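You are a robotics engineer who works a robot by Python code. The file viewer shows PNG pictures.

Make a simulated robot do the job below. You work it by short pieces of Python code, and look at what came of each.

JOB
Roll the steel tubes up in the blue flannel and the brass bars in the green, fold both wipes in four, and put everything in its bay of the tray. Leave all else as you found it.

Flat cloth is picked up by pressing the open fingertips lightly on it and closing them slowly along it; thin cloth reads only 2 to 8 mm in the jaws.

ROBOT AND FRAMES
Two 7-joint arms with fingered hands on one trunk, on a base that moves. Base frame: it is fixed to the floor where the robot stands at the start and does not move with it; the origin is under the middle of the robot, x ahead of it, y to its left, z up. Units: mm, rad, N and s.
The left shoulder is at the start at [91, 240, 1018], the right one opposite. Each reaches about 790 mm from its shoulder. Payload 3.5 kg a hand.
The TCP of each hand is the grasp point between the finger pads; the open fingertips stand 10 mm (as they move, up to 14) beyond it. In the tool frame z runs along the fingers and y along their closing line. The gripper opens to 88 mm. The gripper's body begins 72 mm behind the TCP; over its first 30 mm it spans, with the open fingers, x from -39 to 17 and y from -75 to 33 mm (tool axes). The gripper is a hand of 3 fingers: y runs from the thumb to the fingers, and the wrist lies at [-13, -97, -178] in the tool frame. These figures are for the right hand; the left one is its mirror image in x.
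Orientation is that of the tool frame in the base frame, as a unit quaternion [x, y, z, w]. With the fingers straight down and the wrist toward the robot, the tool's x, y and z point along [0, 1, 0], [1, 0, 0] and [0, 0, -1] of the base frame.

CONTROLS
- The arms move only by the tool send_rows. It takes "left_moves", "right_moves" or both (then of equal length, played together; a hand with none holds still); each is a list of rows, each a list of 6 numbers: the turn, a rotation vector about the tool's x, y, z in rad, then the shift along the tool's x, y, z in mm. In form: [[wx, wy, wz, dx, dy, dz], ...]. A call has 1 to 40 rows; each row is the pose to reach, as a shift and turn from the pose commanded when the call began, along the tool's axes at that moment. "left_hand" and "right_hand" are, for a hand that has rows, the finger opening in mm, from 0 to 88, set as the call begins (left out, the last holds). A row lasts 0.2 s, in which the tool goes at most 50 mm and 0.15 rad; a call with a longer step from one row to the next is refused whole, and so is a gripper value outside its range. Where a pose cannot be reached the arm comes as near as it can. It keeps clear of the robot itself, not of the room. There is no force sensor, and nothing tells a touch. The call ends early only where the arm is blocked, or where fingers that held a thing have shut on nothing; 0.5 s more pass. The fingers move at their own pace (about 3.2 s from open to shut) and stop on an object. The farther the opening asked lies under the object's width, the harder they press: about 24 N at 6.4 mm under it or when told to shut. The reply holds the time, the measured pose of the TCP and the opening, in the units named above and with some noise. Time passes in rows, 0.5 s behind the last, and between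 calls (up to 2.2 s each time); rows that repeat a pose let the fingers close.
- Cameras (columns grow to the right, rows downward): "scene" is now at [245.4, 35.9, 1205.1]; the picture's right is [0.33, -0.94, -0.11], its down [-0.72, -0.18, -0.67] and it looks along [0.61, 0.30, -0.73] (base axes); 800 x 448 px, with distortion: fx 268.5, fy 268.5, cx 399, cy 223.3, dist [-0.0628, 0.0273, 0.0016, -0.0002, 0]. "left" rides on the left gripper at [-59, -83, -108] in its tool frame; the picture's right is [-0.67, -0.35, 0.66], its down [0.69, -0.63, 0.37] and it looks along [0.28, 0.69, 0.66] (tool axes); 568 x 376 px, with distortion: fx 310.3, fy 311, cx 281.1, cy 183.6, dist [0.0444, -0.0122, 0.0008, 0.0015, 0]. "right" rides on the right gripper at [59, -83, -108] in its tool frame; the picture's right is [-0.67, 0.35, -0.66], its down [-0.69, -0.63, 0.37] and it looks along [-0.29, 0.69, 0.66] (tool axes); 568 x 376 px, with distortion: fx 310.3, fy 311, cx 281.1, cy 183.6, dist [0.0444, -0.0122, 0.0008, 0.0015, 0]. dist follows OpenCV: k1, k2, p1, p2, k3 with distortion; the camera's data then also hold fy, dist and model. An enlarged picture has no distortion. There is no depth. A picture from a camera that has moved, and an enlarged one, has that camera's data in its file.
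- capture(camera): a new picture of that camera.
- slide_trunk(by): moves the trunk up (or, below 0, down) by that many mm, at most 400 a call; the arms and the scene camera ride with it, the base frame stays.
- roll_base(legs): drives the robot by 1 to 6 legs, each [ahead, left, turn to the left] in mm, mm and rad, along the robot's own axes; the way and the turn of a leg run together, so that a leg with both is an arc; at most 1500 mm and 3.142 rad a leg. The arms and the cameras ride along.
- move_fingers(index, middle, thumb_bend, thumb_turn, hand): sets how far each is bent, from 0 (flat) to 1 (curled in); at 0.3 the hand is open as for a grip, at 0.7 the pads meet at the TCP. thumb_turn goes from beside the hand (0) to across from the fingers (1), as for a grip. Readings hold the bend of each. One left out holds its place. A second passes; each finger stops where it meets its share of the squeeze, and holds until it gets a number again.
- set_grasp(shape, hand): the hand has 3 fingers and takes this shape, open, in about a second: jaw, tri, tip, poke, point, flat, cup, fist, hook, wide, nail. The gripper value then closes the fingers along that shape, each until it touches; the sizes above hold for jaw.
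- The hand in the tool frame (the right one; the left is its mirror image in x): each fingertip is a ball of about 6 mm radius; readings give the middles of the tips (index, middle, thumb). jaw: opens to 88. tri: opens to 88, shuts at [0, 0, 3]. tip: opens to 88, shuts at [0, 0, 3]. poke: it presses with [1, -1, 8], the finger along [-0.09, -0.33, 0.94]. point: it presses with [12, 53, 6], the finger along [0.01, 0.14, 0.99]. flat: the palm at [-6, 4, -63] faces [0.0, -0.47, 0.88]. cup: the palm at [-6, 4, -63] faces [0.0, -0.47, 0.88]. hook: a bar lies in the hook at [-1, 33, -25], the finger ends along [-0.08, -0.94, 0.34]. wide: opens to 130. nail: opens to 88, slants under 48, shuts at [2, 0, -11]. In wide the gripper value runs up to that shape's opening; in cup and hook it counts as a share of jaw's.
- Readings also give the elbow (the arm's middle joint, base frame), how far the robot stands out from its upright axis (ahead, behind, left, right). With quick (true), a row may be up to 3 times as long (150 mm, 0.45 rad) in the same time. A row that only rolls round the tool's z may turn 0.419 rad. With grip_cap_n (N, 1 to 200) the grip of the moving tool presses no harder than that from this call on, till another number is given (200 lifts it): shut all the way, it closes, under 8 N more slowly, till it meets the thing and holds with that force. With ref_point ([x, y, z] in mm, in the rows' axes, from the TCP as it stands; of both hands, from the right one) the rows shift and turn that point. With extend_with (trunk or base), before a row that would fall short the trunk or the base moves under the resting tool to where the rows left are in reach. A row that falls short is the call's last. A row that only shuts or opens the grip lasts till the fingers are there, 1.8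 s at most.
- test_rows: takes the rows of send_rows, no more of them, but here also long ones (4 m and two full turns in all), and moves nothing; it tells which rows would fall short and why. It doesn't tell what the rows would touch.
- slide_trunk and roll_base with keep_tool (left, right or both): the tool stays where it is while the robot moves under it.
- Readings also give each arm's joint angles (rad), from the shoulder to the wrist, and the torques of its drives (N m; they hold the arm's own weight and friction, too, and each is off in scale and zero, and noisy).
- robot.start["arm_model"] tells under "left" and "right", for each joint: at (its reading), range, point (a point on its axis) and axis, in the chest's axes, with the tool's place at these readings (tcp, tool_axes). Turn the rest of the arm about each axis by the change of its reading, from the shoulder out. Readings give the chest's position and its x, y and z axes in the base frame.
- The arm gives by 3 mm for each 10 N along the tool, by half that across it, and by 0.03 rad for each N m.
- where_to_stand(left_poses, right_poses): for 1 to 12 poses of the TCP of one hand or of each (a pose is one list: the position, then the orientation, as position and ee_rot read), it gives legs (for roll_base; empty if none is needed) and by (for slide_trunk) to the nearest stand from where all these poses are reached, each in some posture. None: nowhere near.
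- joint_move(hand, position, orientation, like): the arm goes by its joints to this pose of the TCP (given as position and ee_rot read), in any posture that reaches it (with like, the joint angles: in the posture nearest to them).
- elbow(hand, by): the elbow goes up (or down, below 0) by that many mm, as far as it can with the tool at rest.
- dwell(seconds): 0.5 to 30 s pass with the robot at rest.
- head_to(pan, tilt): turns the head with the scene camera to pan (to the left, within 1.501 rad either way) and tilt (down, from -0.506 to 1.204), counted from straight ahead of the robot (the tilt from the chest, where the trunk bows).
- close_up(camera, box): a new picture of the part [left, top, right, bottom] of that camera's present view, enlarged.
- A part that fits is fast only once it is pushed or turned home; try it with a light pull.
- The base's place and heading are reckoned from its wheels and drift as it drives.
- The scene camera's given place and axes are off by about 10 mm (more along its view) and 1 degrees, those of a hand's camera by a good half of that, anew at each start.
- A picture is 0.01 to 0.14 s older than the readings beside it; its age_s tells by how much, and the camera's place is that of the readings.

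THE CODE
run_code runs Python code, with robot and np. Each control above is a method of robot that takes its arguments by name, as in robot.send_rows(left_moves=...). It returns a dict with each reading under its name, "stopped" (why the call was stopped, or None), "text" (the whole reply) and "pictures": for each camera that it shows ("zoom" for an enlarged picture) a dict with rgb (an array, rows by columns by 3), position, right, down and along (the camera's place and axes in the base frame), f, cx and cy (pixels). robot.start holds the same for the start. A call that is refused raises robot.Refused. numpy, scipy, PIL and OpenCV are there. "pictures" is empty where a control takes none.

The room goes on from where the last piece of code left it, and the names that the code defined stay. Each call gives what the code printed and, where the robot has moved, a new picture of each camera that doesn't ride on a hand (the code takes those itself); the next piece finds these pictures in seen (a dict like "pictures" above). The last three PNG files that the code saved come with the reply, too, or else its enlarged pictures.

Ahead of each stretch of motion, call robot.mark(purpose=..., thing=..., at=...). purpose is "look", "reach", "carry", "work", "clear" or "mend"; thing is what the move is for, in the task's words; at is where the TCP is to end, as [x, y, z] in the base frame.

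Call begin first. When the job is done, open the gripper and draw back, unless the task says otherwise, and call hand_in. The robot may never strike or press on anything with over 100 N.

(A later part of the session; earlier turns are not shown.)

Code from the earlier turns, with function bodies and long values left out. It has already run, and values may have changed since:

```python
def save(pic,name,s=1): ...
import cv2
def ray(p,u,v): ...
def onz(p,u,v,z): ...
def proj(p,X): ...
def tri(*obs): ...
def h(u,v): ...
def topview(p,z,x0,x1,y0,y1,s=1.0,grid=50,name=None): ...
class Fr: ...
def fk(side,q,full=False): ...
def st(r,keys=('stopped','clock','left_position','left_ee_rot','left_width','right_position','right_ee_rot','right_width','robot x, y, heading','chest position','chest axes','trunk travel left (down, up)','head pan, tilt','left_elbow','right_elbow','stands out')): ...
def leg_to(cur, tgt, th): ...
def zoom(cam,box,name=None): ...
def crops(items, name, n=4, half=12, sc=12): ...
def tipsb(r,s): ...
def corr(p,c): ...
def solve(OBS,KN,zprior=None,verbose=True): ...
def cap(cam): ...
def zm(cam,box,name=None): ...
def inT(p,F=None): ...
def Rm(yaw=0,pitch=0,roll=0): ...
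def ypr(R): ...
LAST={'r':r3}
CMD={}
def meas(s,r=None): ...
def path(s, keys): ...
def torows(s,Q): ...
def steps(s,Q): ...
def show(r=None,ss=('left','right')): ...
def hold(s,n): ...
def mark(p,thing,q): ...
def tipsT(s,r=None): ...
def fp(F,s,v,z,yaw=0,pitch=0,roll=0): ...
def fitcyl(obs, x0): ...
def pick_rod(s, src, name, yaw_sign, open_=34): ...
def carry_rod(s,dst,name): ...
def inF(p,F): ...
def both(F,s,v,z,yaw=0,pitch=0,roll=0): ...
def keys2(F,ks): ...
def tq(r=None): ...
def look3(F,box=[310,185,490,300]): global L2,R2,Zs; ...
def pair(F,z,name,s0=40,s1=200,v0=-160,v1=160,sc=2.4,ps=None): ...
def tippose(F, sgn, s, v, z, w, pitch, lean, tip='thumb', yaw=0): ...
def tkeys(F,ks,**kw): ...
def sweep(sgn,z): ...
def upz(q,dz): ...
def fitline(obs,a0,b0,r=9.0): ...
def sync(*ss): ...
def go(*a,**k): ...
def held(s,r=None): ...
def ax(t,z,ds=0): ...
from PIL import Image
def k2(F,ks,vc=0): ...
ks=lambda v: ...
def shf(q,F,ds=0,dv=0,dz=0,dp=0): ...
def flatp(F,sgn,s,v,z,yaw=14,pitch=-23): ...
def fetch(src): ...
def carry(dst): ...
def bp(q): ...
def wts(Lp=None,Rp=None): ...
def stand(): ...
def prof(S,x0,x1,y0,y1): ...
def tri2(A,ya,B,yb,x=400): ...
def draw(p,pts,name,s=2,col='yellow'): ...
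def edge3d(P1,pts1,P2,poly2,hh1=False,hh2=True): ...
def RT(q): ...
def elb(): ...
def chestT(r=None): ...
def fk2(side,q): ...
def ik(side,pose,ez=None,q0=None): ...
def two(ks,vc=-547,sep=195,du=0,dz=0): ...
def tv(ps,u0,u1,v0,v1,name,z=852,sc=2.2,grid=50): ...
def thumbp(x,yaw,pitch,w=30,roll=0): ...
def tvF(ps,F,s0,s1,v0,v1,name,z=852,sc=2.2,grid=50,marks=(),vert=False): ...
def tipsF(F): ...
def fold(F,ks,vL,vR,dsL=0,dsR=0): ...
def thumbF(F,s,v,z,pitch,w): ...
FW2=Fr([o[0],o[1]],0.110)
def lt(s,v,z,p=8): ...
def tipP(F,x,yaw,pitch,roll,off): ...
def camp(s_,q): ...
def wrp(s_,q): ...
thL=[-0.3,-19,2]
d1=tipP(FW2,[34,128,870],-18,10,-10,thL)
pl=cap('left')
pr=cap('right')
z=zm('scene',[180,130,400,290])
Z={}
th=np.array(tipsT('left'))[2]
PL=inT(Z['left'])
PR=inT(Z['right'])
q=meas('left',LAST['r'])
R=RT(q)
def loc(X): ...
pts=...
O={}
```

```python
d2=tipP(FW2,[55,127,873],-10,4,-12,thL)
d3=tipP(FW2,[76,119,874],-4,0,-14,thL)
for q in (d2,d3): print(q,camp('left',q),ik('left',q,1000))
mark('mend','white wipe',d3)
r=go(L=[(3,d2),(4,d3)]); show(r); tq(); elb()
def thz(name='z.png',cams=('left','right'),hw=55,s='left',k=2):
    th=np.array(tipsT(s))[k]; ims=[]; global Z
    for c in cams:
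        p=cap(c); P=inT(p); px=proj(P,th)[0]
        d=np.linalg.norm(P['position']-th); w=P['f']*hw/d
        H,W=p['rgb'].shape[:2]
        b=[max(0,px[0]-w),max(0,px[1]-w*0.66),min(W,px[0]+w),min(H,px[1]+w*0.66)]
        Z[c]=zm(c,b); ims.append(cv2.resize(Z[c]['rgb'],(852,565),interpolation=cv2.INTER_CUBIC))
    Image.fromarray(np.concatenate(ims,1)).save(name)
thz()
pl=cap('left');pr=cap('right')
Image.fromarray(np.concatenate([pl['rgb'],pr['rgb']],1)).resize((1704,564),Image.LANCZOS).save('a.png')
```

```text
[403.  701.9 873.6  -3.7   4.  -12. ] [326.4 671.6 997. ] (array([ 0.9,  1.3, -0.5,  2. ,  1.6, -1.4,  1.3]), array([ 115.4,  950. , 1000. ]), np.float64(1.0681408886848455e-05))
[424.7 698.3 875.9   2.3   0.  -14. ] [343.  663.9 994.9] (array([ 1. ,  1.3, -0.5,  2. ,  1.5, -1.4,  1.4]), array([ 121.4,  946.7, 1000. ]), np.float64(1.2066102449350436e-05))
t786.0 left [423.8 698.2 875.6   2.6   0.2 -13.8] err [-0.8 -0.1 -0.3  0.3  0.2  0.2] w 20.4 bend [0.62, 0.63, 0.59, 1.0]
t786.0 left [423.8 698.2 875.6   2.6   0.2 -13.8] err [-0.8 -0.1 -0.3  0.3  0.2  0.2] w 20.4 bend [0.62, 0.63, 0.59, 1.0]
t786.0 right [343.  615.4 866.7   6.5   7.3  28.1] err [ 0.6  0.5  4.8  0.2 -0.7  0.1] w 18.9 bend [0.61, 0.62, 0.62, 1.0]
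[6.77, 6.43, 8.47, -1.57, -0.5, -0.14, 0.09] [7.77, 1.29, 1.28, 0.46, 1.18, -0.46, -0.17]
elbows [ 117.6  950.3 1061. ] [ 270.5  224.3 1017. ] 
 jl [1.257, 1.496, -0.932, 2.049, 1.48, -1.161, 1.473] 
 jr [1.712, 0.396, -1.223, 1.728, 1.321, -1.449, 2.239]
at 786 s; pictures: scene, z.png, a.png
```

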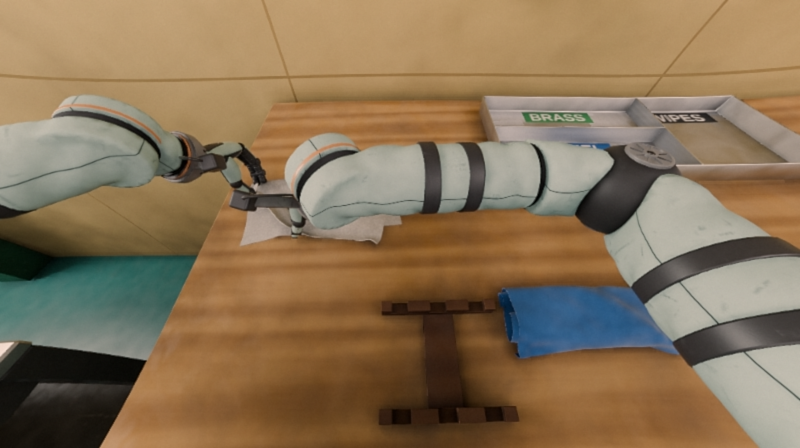

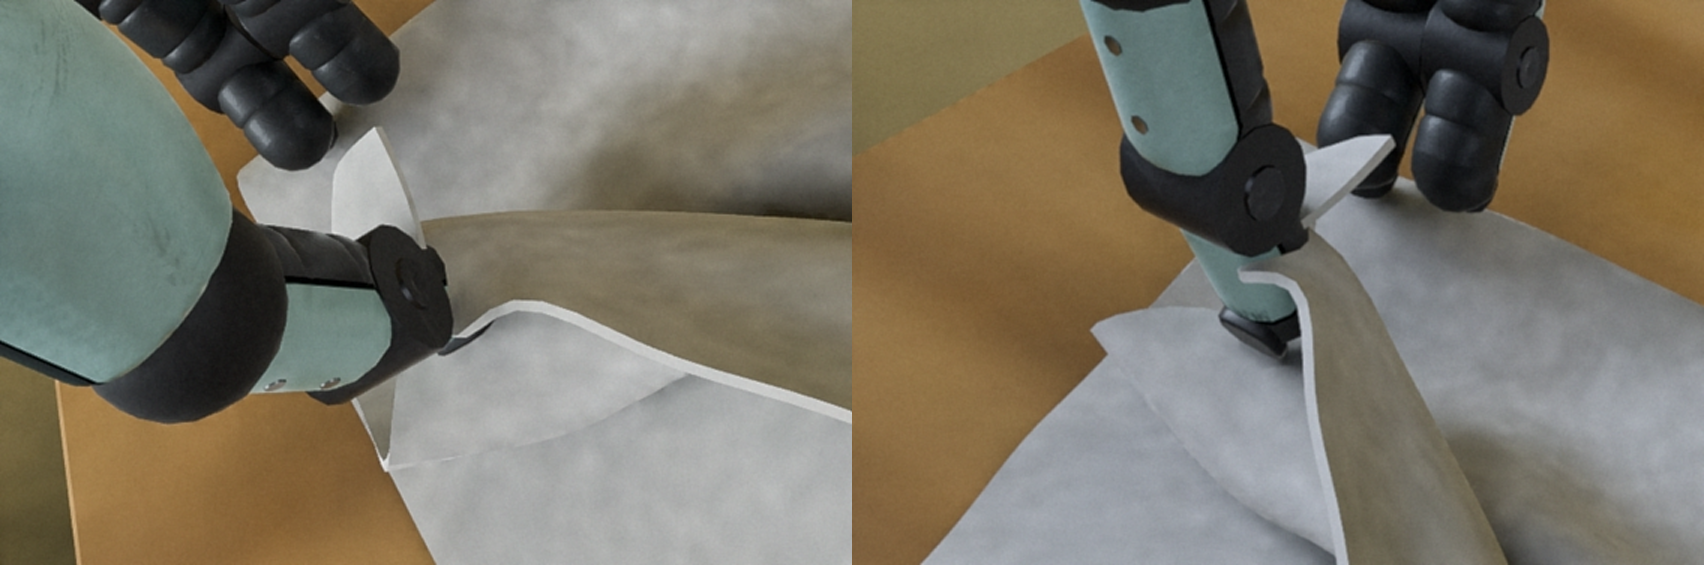

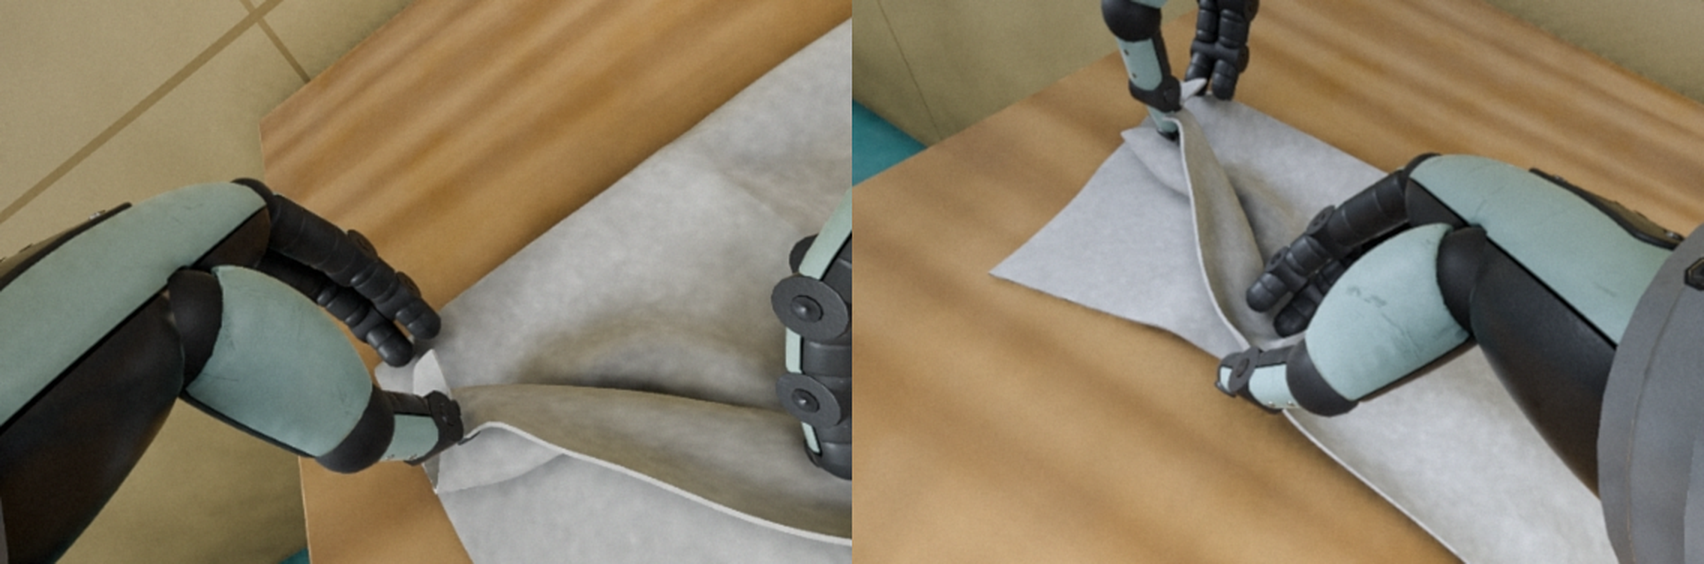

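```python
th=np.array(tipsT('left'))[2]
for c in ('left','right','scene'):
    p=cap(c); P=inT(p); px=proj(P,th+[0,0,8])[0]
    d=np.linalg.norm(P['position']-th); w=P['f']*38/d
    Z[c]=zm(c,[px[0]-w,px[1]-w*0.66,px[0]+w,px[1]+w*0.66])
    im=np.ascontiguousarray(Z[c]['rgb'].copy()); PZ=inT(Z[c])
    im=cv2.resize(im,None,fx=2,fy=2,interpolation=cv2.INTER_CUBIC)
    for t in tipsT('left'):
        q=proj(PZ,t)[0]; r=PZ['f']*6/np.linalg.norm(PZ['position']-t)
        cv2.circle(im,(int(q[0]*2),int(q[1]*2)),int(r*2),(0,255,255),1)
    Image.fromarray(im).save(f'z_{c}.png')
```

```text
at 786 s; pictures: z_left.png, z_right.png, z_scene.png
```

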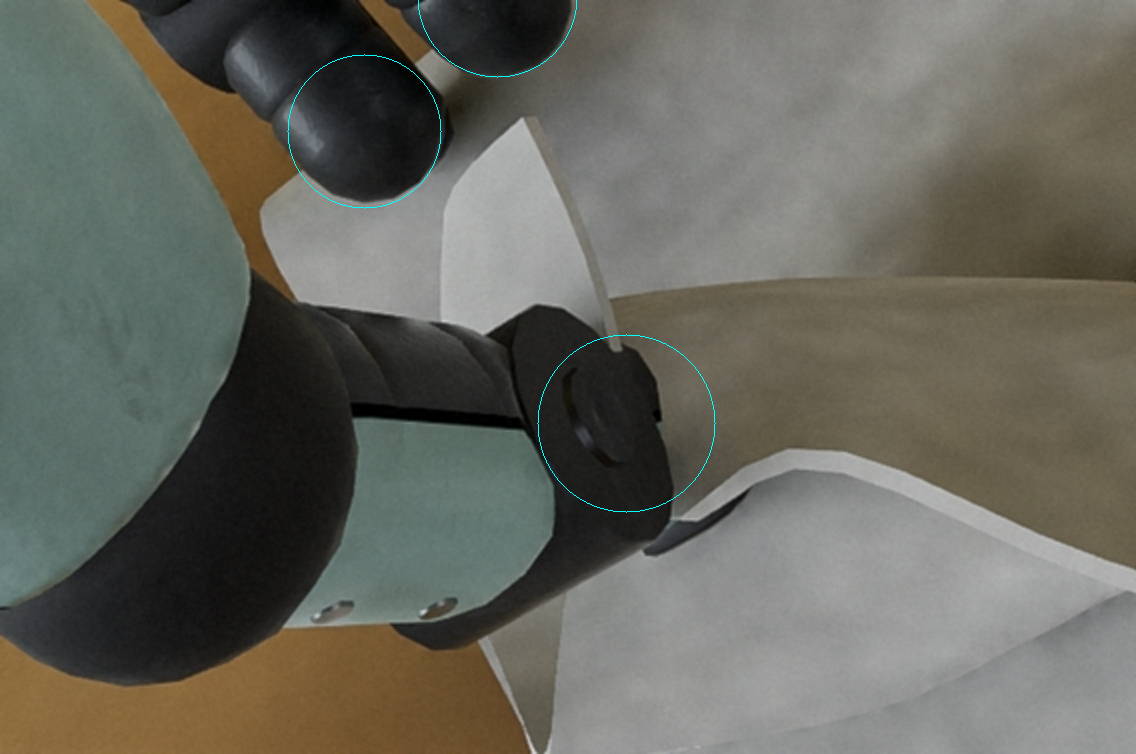

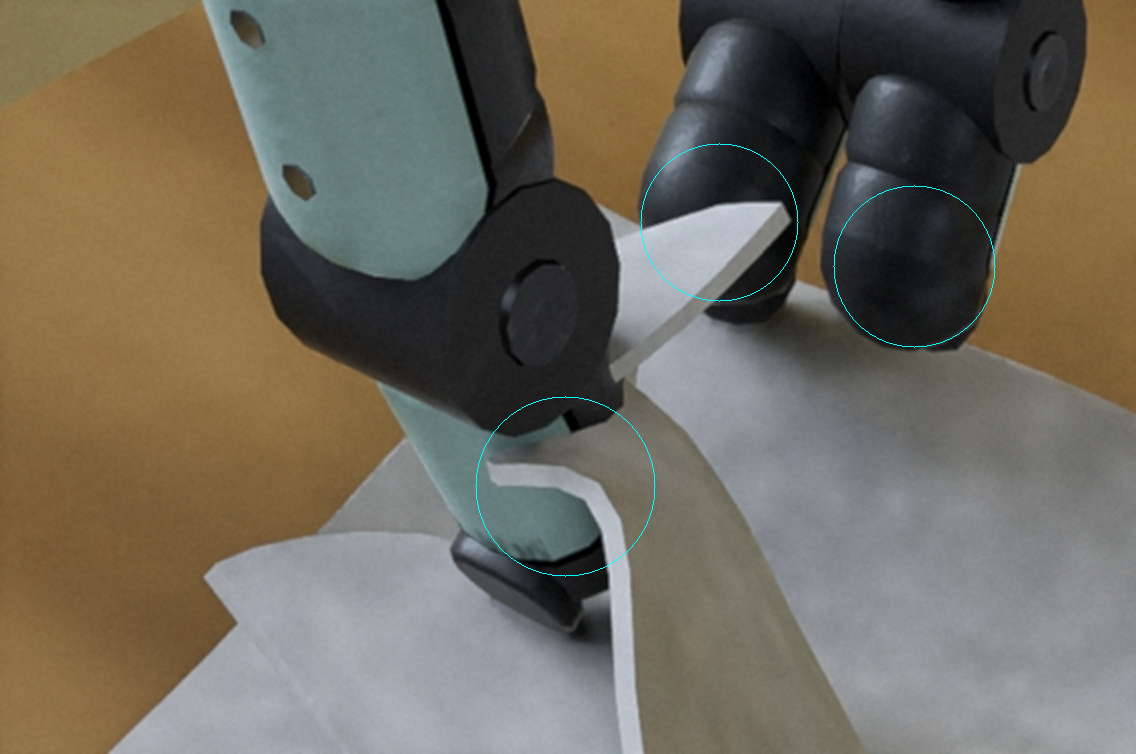

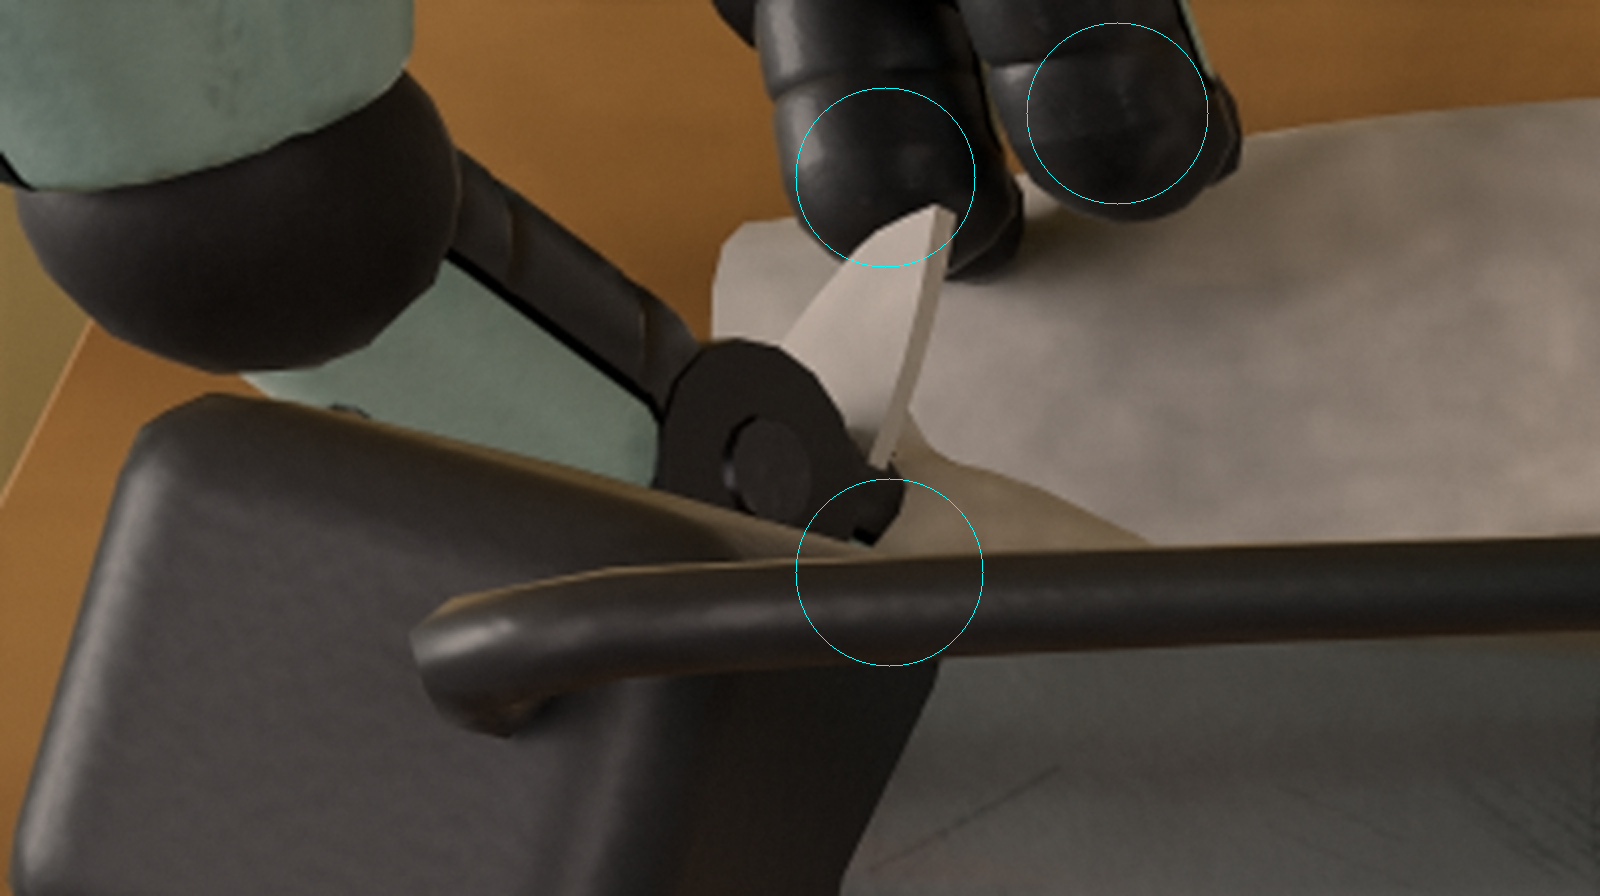

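```python
PL=inT(Z['left']);PR=inT(Z['right']);PS=inT(Z['scene'])
q=meas('left',LAST['r']); R=RT(q)
for k,(a,b) in {'A':((530,118),(785,210)),'Ain':((618,350),(615,378)),'W':((800,460),(600,490)),'Win':((672,522),(490,472))}.items():
    X,e=tri((PL,a[0]/2,a[1]/2),(PR,b[0]/2,b[1]/2)); print(k,FW2.t(X),e,'tool',loc(X))
print('pin',loc(tipsT('right')[1]))
pin3=CMD['right'].copy(); pin3[2]-=2.5
d4=tipP(FW2,[81,126.5,875],-4,0,-14,thL)
mark('mend','white wipe',d4)
r=go(L=[(1,d3),(4,d4)],R=[(1,pin3),(4,pin3)]); show(r); tq()
thz()
pl=cap('left');pr=cap('right')
Image.fromarray(np.concatenate([pl['rgb'],pr['rgb']],1)).resize((1704,564),Image.LANCZOS).save('a.png')
```

```text
A [ 86.  111.7 889.7] [0.2, 0.2] tool [-10.9  11.3 -15. ]
Ain [ 73.1 115.3 883.6] [0.2, 0.2] tool [-6.8 -1.8 -9.7]
W [ 58.9 108.7 887.8] [0.1, 0.1] tool [-15.  -15.5 -12. ]
Win [ 63.4 118.  881.5] [0.1, 0.1] tool [ -4.3 -11.6  -8.1]
pin [-79.5 -51.1  33.6]
t787.6 left [427.3 705.  876.6   2.6   0.2 -13.8] err [-1.5 -1.4 -0.3  0.3  0.2  0.2] w 20.7 bend [0.62, 0.63, 0.59, 1.0]
t787.6 right [343.4 614.8 866.6   6.5   7.   28.1] err [ 1.  -0.1  7.2  0.2 -1.   0.1] w 18.1 bend [0.62, 0.62, 0.62, 1.0]
t787.6 left [427.3 705.  876.6   2.6   0.2 -13.8] err [-1.5 -1.4 -0.3  0.3  0.2  0.2] w 20.7 bend [0.62, 0.63, 0.59, 1.0]
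t787.6 right [343.4 614.8 866.6   6.5   7.   28.1] err [ 1.  -0.1  7.2  0.2 -1.   0.1] w 18.1 bend [0.62, 0.62, 0.62, 1.0]
[6.43, 7.85, 8.96, -2.06, -0.65, -0.19, 0.02] [6.08, 0.46, -0.71, 0.94, 2.06, -0.38, -0.26]
at 788 s; pictures: scene, z.png, a.png
```

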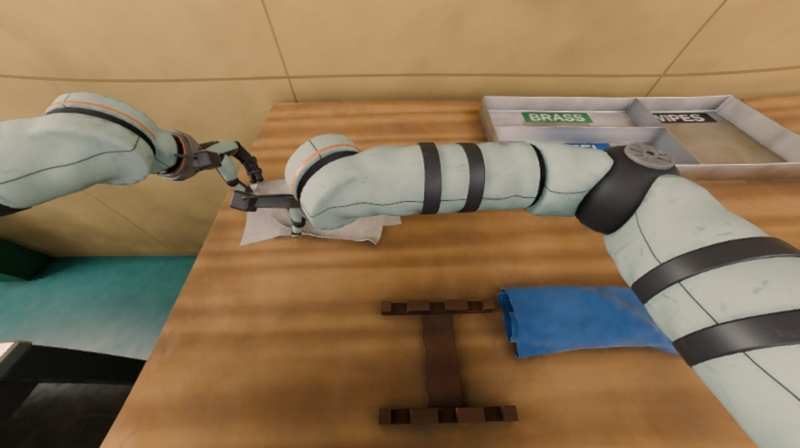

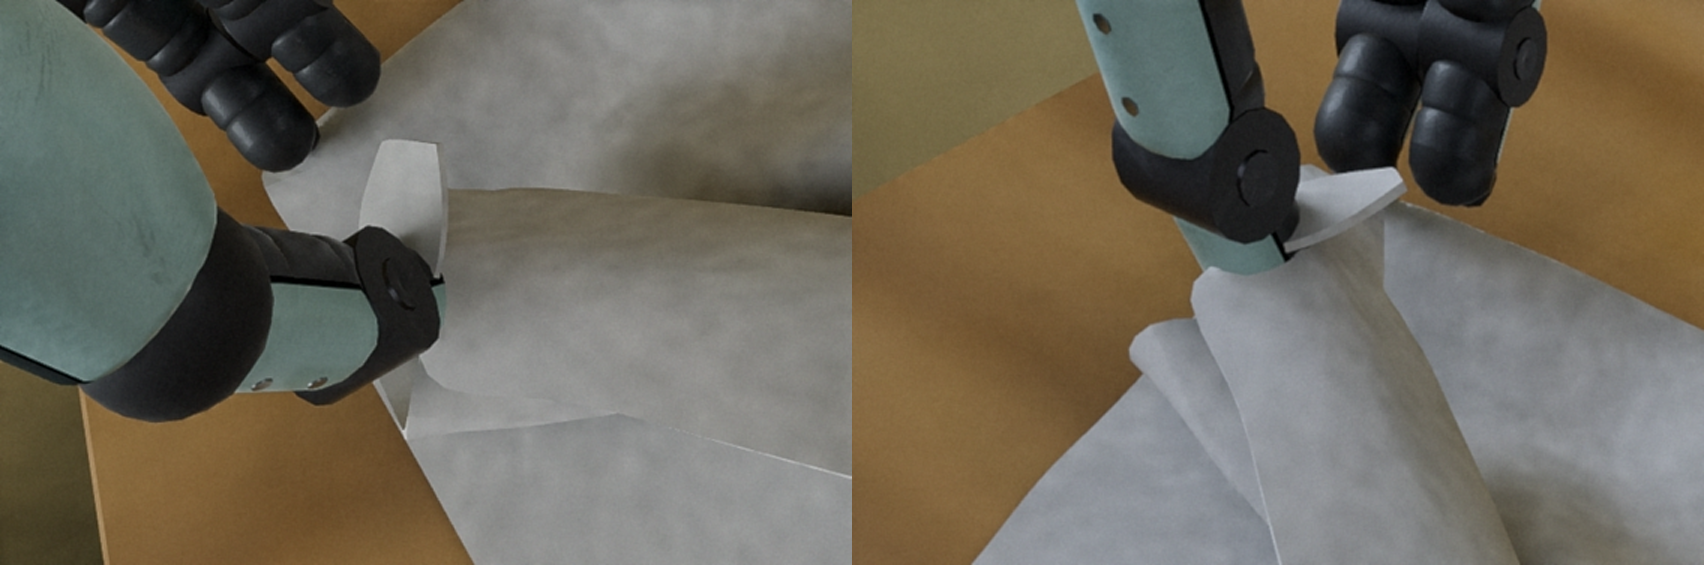

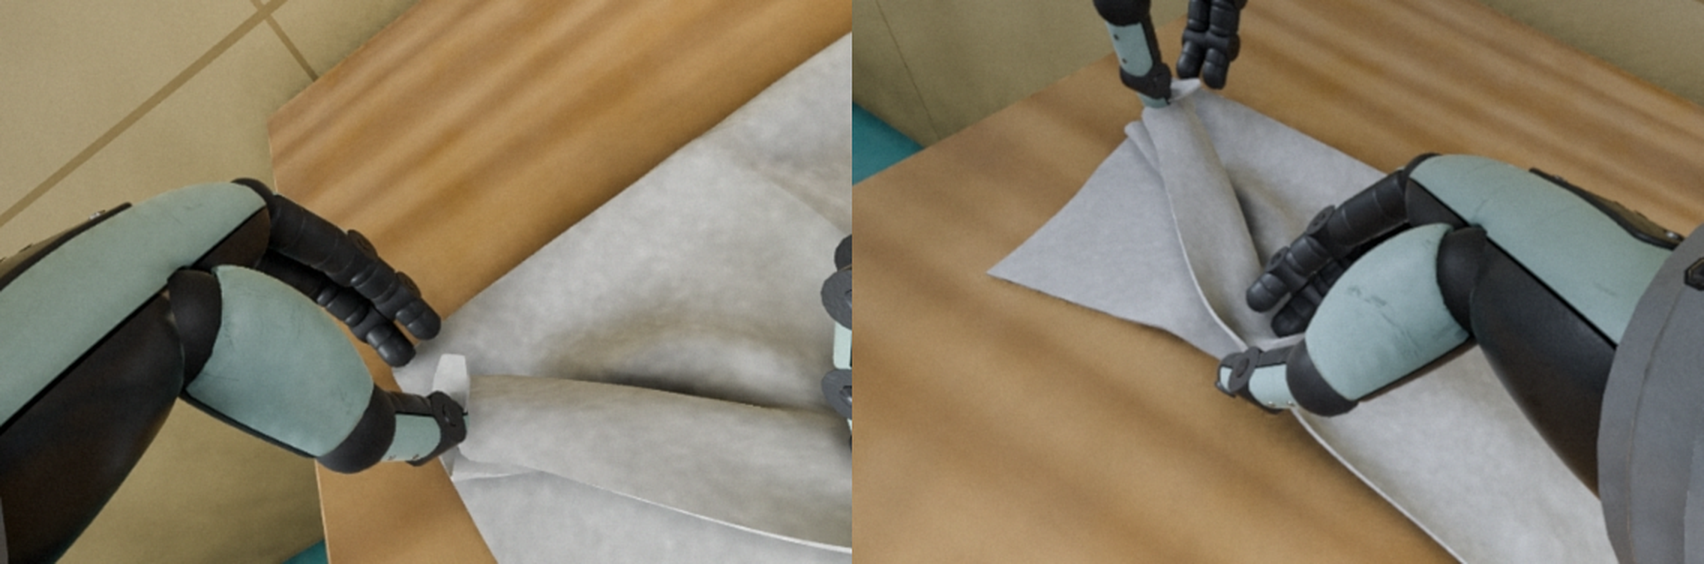

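```python
d5=tipP(FW2,[85.5,133,876],-4,0,-14,thL)
mark('mend','white wipe',d5)
r=go(L=[(4,d5)]); show(r); tq()
thz()
pl=cap('left');pr=cap('right')
Image.fromarray(np.concatenate([pl['rgb'],pr['rgb']],1)).resize((1704,564),Image.LANCZOS).save('a.png')
print(LAST['r']['left_fingertips'])
```

```text
t788.7 left [430.6 711.4 877.5   2.7   0.1 -13.8] err [-1.9 -1.9 -0.4  0.4  0.1  0.2] w 22.6 bend [0.62, 0.63, 0.58, 0.99]
t788.7 left [430.6 711.4 877.5   2.7   0.1 -13.8] err [-1.9 -1.9 -0.4  0.4  0.1  0.2] w 22.6 bend [0.62, 0.63, 0.58, 0.99]
t788.7 right [343.  615.4 866.8   6.5   7.1  28.2] err [ 0.6  0.5  7.4  0.2 -0.9  0.2] w 18.5 bend [0.62, 0.61, 0.62, 1.0]
[6.71, 8.27, 9.11, -4.08, -0.93, -0.56, -0.01] [5.12, 0.89, -1.16, 0.65, 1.93, -0.71, -0.27]
[[-4.7, 15.0, 3.4], [10.5, 14.5, 3.4], [-3.1, -22.5, 2.9]]
at 789 s; pictures: scene, z.png, a.png
```

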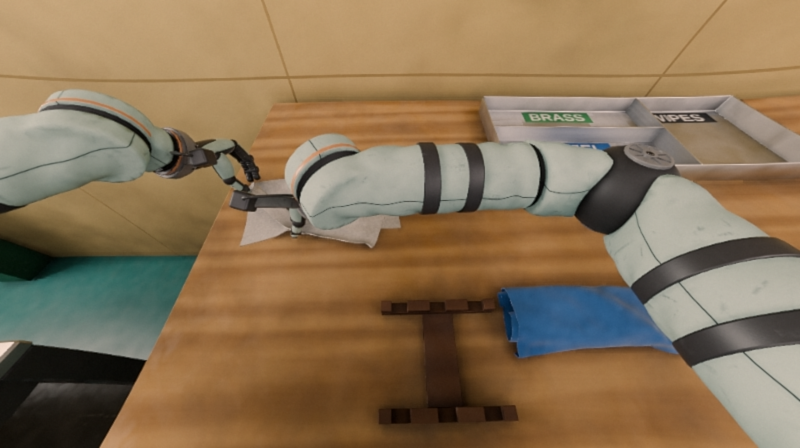

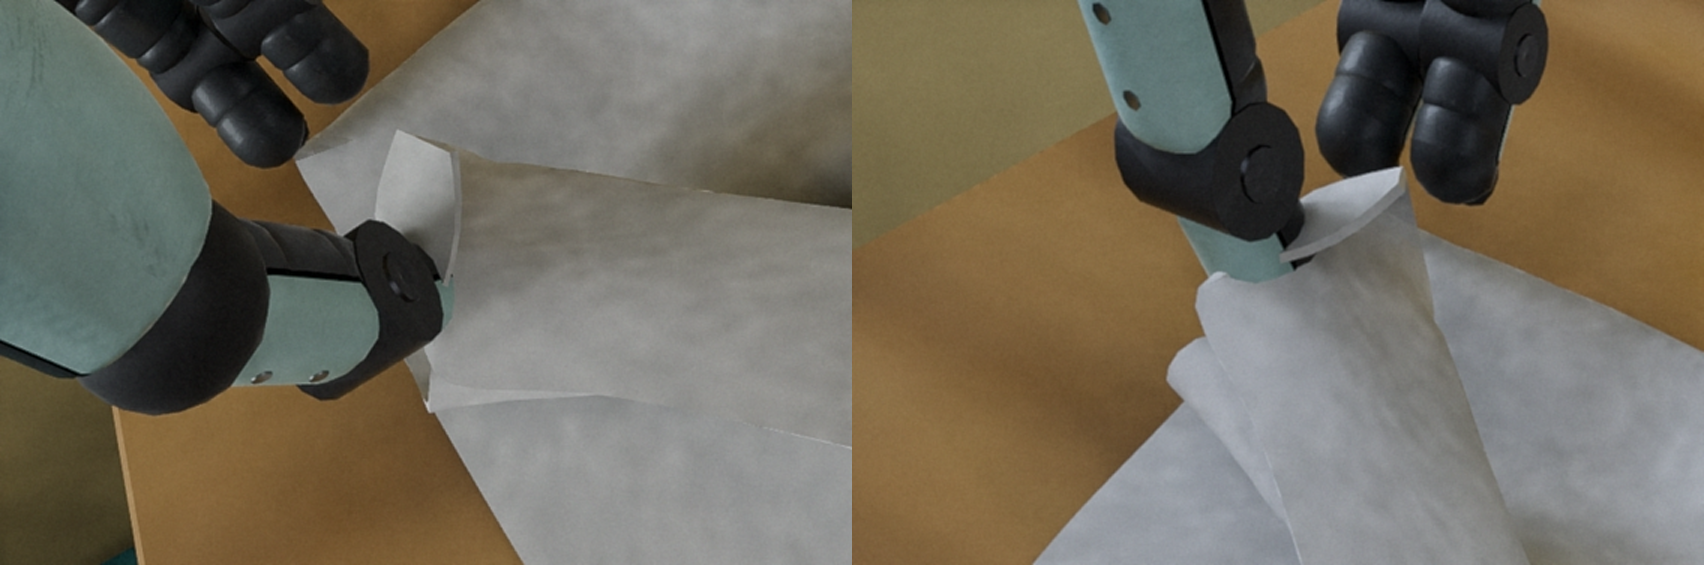

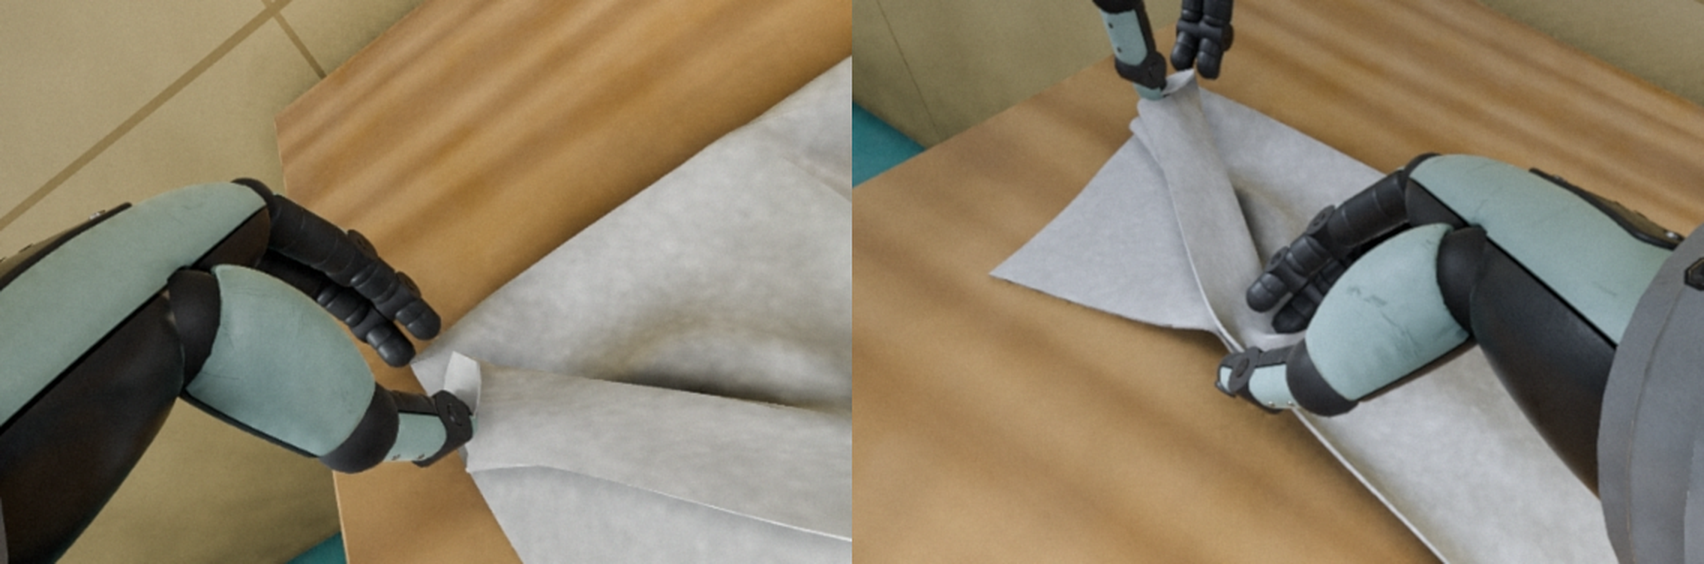

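```python
def sph(rad,az,el,yaw,pitch,roll):
    az=np.radians(az);el=np.radians(el)
    return tipP(FW2,[19+rad*np.cos(el)*np.sin(az),37+rad*np.cos(el)*np.cos(az),857+rad*np.sin(el)],yaw,pitch,roll,thL)
e1=sph(110,31,18,-6,0,-20); e2=sph(107,22,33,-8,0,-30); e3=sph(106,12,47,-8,0,-38)
for q in (e1,e2,e3): print(q,camp('left',q),ik('left',q,1000), (RT(q).T@(tipsT('right')[1]-(q[:3]+RT(q)@thL))).round(0))
mark('mend','white wipe',e3)
r=go(L=[(3,e1),(3,e2),(4,e3)]); show(r); tq(); elb()
thz()
pl=cap('left');pr=cap('right')
Image.fromarray(np.concatenate([pl['rgb'],pr['rgb']],1)).resize((1704,564),Image.LANCZOS).save('a.png')
print(LAST['r']['left_fingertips'])
```

```text
[420.8 705.2 892.8   0.3   0.  -20. ] [ 337.9  686.2 1014.4] (array([ 0.9,  1.4, -0.4,  2. ,  1.6, -1.3,  1.3]), array([ 104.2,  954.6, 1000. ]), np.float64(1.2365250477507866e-05)) [-76. -44.  63.]
[401.4 696.1 916.9  -1.7   0.  -30. ] [ 318.5  701.5 1039.9] (array([ 0.8,  1.4, -0.3,  2. ,  1.8, -1.2,  1.2]), array([  81.9,  964.7, 1000. ]), np.float64(2.1104134432925885e-05)) [-45. -21.  93.]
[384.3 681.9 935.9  -1.7   0.  -38. ] [ 301.9  704.3 1057.3] (array([ 0.7,  1.4, -0.1,  2.1,  1.8, -1.1,  1.2]), array([  66.8,  970.5, 1000. ]), np.float64(2.7642082592544068e-05)) [ -8.  -5. 104.]
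t791.2 left [383.5 680.2 933.   -1.3  -0.3 -37.7] err [-0.8 -1.6 -2.9  0.4 -0.3  0.3] w 19.2 bend [0.62, 0.63, 0.6, 1.0]
t791.2 left [383.5 680.2 933.   -1.3  -0.3 -37.7] err [-0.8 -1.6 -2.9  0.4 -0.3  0.3] w 19.2 bend [0.62, 0.63, 0.6, 1.0]
t791.2 right [342.9 616.  866.7   6.5   7.2  28.3] err [ 0.5  1.1  7.3  0.2 -0.8  0.3] w 17.4 bend [0.63, 0.62, 0.62, 1.0]
[7.06, 8.36, 11.36, -3.7, 0.04, 0.92, 0.27] [5.38, 2.68, -1.26, 0.16, 1.75, -1.16, -0.25]
elbows [  55.5  969.4 1100. ] [ 270.5  224.3 1016. ] 
 jl [1.119, 1.749, -0.831, 2.131, 1.838, -0.637, 1.14] 
 jr [1.71, 0.396, -1.223, 1.731, 1.314, -1.445, 2.239]
[[-4.7, 15.0, 3.4], [10.5, 14.5, 3.4], [3.2, -19.6, 3.0]]
at 791 s; pictures: scene, z.png, a.png
```

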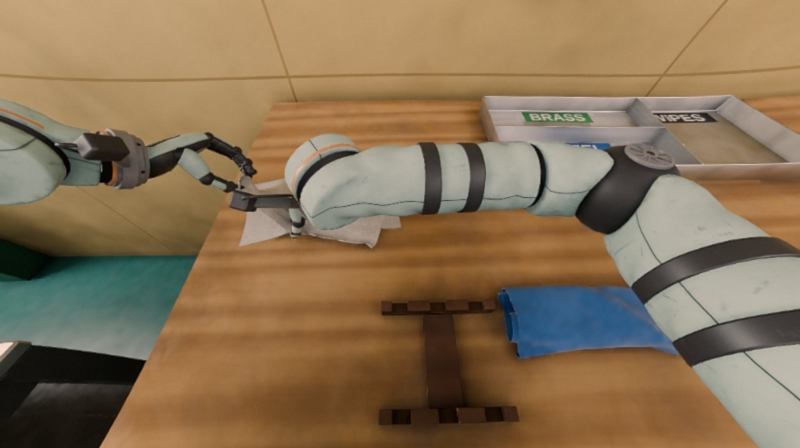

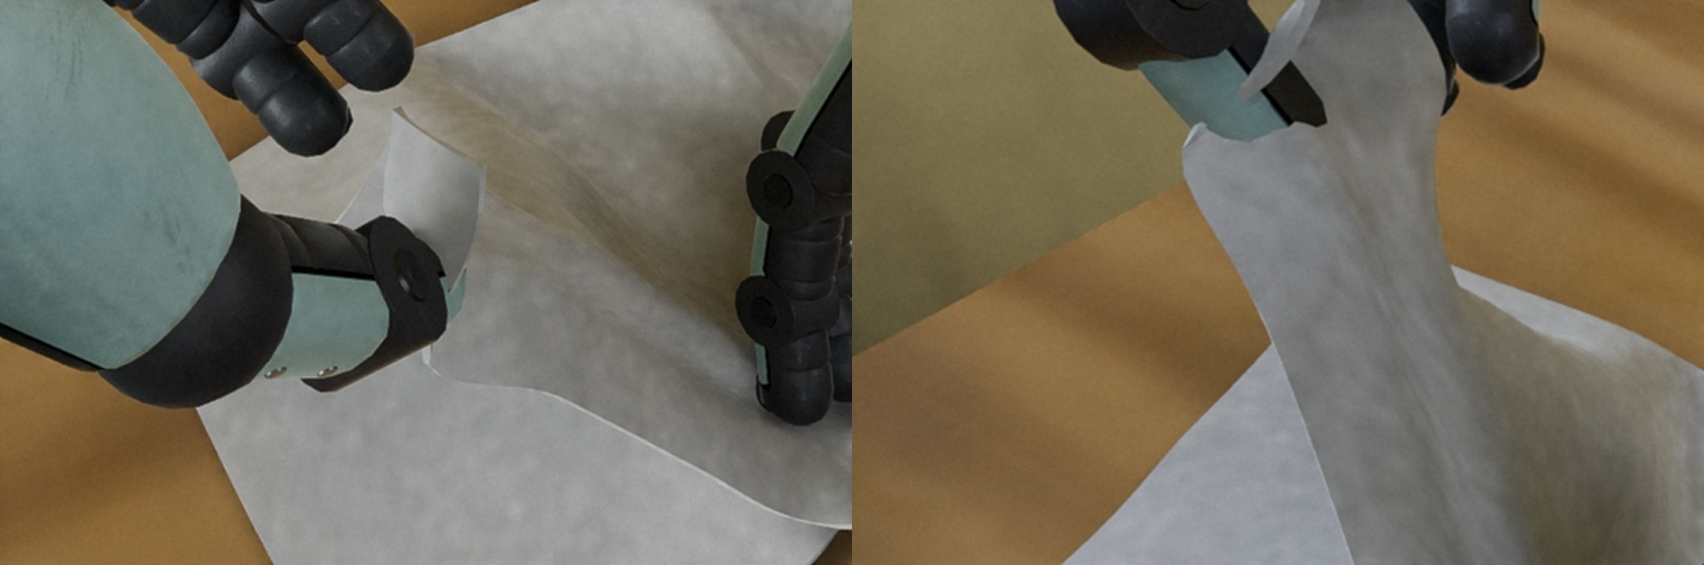

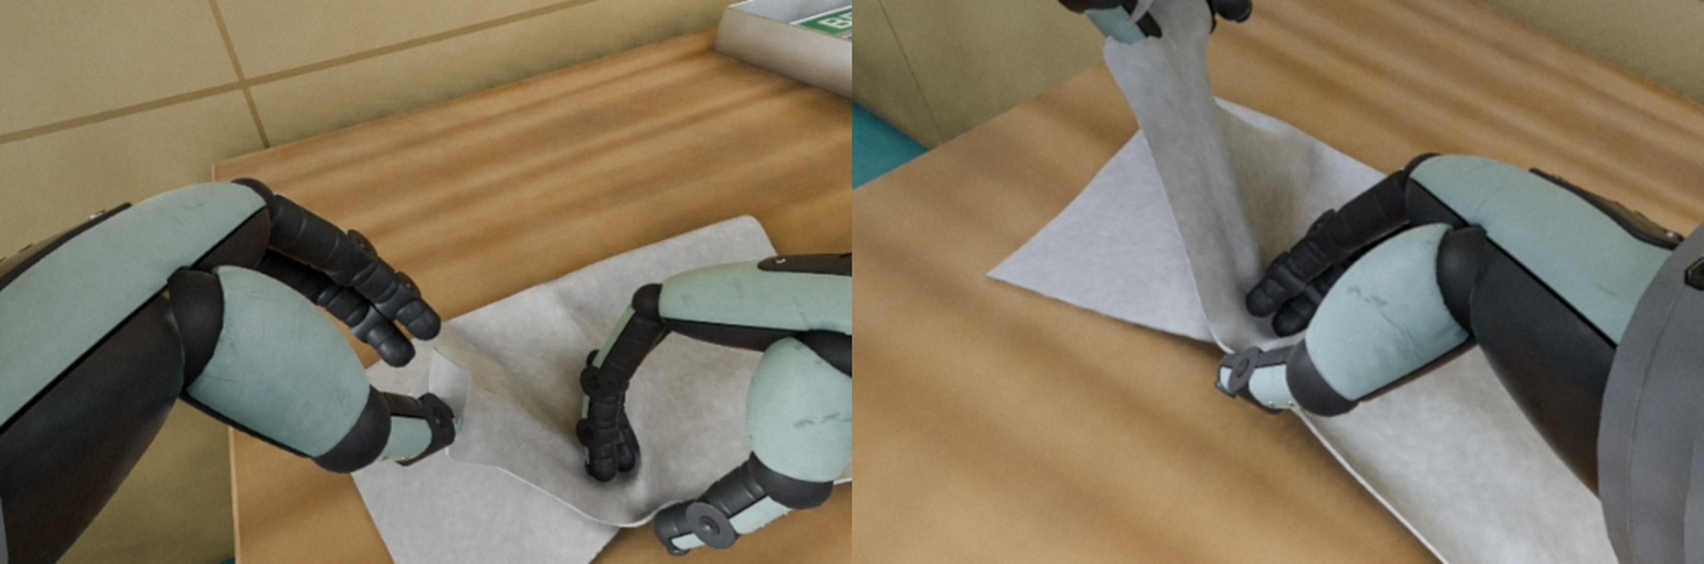

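```python
def body(side,q):
    m=1 if side=='right' else -1
    R=RT(q);o=np.array(q[:3])
    segs=[([0,15,3],[0,35,-45],14),([0,35,-45],[-5,5,-85],18),([0,-18,2],[0,-40,-45],10),([0,-40,-45],[-8,-45,-85],18),([-8,-20,-85],[-10,-60,-130],35),([-10,-60,-130],[-13,-97,-178],42),([59,-83,-108],[66,-100,-124],26),([62,-90,-116],[10,-80,-140],10)]
    P=[]
    for a,b,r in segs:
        for t in np.linspace(0,1,6):
            p=np.array(a)*(1-t)+np.array(b)*t; p=p*[m,1,1]; P.append(np.r_[o+R@p,r])
    return np.array(P)
def gap(qL,qR):
    A=body('left',qL);B=body('right',qR)
    D=np.linalg.norm(A[:,None,:3]-B[None,:,:3],axis=2)-A[:,None,3]-B[None,:,3]
    i,j=np.unravel_index(D.argmin(),D.shape); return round(D.min(),1),i//6,j//6
print(gap(e3,CMD['right']),gap(d1,CMD['right']))
def tdir(q):
    d=RT(q).T@(np.array(tipsT('right')[1])-(q[:3]+RT(q)@thL)); return (d/np.linalg.norm(d)).round(2)
for a in [(106,-15,55,-8,-12,-45),(106,-30,55,-8,-12,-45),(106,-30,58,-8,-18,-45),(106,-15,58,-8,-24,-45),(106,-35,52,-15,-18,-48)]:
    q=sph(*a); print(a,q,tdir(q),gap(q,CMD['right']),ik('left',q,1060)[:2])
```

```text
(np.float64(59.6), np.int64(0), np.int64(1)) (np.float64(17.6), np.int64(6), np.int64(6))
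(106, -15, 55, -8, -12, -45) [354.3 666.8 949.   -1.7 -12.  -45. ] [0.2 0.  1. ] (np.float64(53.2), np.int64(6), np.int64(6)) (array([ 0.3,  1.7, -0. ,  2.2,  1.6, -0.4,  1.2]), array([  16.4,  985.4, 1060. ]))
(106, -30, 55, -8, -12, -45) [340.4 659.1 949.   -1.7 -12.  -45. ] [0.3 0.2 0.9] (np.float64(43.6), np.int64(3), np.int64(6)) (array([ 0.2,  1.7,  0.1,  2.3,  1.5, -0.5,  1.3]), array([   9.8,  986.5, 1060. ]))
(106, -30, 58, -8, -18, -45) [342.5 655.4 953.9  -1.7 -18.  -45. ] [0.4 0.  0.9] (np.float64(40.2), np.int64(3), np.int64(6)) (array([ 0.2,  1.7,  0.1,  2.3,  1.2, -0.4,  1.4]), array([   7.,  987., 1060.]))
(106, -15, 58, -8, -24, -45) [354.6 662.5 955.7  -1.7 -24.  -45. ] [ 0.3 -0.2  0.9] (np.float64(49.2), np.int64(6), np.int64(6)) (array([ 0.2,  1.7,  0. ,  2.3,  0.8, -0.2,  1.6]), array([   6.6,  987. , 1060. ]))
(106, -35, 52, -15, -18, -48) [332.8 657.1 947.5  -8.7 -18.  -48. ] [0.4 0.2 0.9] (np.float64(38.7), np.int64(0), np.int64(4)) (array([ 0.1,  1.7,  0.1,  2.3,  2. , -0.2,  0.5]), array([   2.8,  987.6, 1060. ]))
at 791 s; pictures: none, as the robot has not moved
```

```python
for a in [(106,5,55,-8,25,-42),(106,0,58,-8,25,-45),(106,0,58,-8,32,-45),(106,-8,58,-8,30,-45)]:
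    q=sph(*a); print(a,q,tdir(q),gap(q,CMD['right']),ik('left',q,1080)[:2])
```

```text
(106, 5, 55, -8, 25, -42) [374.5 670.9 937.   -1.7  25.  -42. ] [0.1 0.4 0.9] (np.float64(46.3), np.int64(0), np.int64(1)) (array([ 1.3,  1.6, -0.9,  1.9,  2.3, -1.2,  1.3]), array([ 102.1,  957. , 1080. ]))
(106, 0, 58, -8, 25, -45) [369.7 666.  940.   -1.7  25.  -45. ] [0.2 0.4 0.9] (np.float64(43.4), np.int64(0), np.int64(1)) (array([ 1.2,  1.6, -0.8,  1.9,  2.3, -1.1,  1.3]), array([  95.5,  960. , 1080. ]))
(106, 0, 58, -8, 32, -45) [368.7 666.  937.8  -1.7  32.  -45. ] [0.1 0.5 0.8] (np.float64(41.8), np.int64(0), np.int64(1)) (array([ 1.3,  1.6, -0.9,  1.9,  2.4, -1.2,  1.3]), array([ 109. ,  953.7, 1080. ]))
(106, -8, 58, -8, 30, -45) [361.3 664.6 938.4  -1.7  30.  -45. ] [0.1 0.6 0.8] (np.float64(41.8), np.int64(0), np.int64(1)) (array([ 1.3,  1.6, -0.9,  1.9,  2.4, -1.2,  1.3]), array([  99.9,  958. , 1080. ]))
at 791 s; pictures: none, as the robot has not moved
```

```python
f1=sph(105,8,53,-8,14,-43); f2=sph(107,0,60,-8,30,-47)
print(tdir(f2))
mark('mend','white wipe',f2)
r=go(L=[(4,f1),(4,f2)]); show(r); tq(); elb()
def both(name='a.png'):
    global pl,pr
    pl=cap('left');pr=cap('right')
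    Image.fromarray(np.concatenate([pl['rgb'],pr['rgb']],1)).resize((1704,564),Image.LANCZOS).save(name)
thz(cams=('left','scene')); both()
print(LAST['r']['left_fingertips'])
```

```text
[0.2 0.5 0.8]
t793.3 left [368.4 662.1 937.6  -1.3  29.6 -46.5] err [-0.8 -1.3 -3.6  0.4 -0.4  0.5] w 11.8 bend [0.62, 0.63, 0.63, 1.0]
t793.3 left [368.4 662.1 937.6  -1.3  29.6 -46.5] err [-0.8 -1.3 -3.6  0.4 -0.4  0.5] w 11.8 bend [0.62, 0.63, 0.63, 1.0]
t793.3 right [342.7 615.6 867.3   6.5   7.1  28.4] err [ 0.3  0.7  7.9  0.2 -0.9  0.4] w 17.4 bend [0.62, 0.62, 0.62, 1.0]
[9.04, 7.64, 13.35, -2.46, 0.82, 1.04, 0.28] [4.95, 1.93, -1.69, -0.77, 1.47, -1.16, -0.29]
elbows [  98.9  957.4 1081. ] [ 270.2  223.4 1017. ] 
 jl [1.276, 1.585, -0.885, 1.911, 2.391, -1.161, 1.33] 
 jr [1.71, 0.398, -1.222, 1.735, 1.314, -1.445, 2.243]
[[-4.7, 15.0, 3.4], [10.5, 14.5, 3.4], [3.9, -10.4, 2.0]]
at 793 s; pictures: scene, z.png, a.png
```

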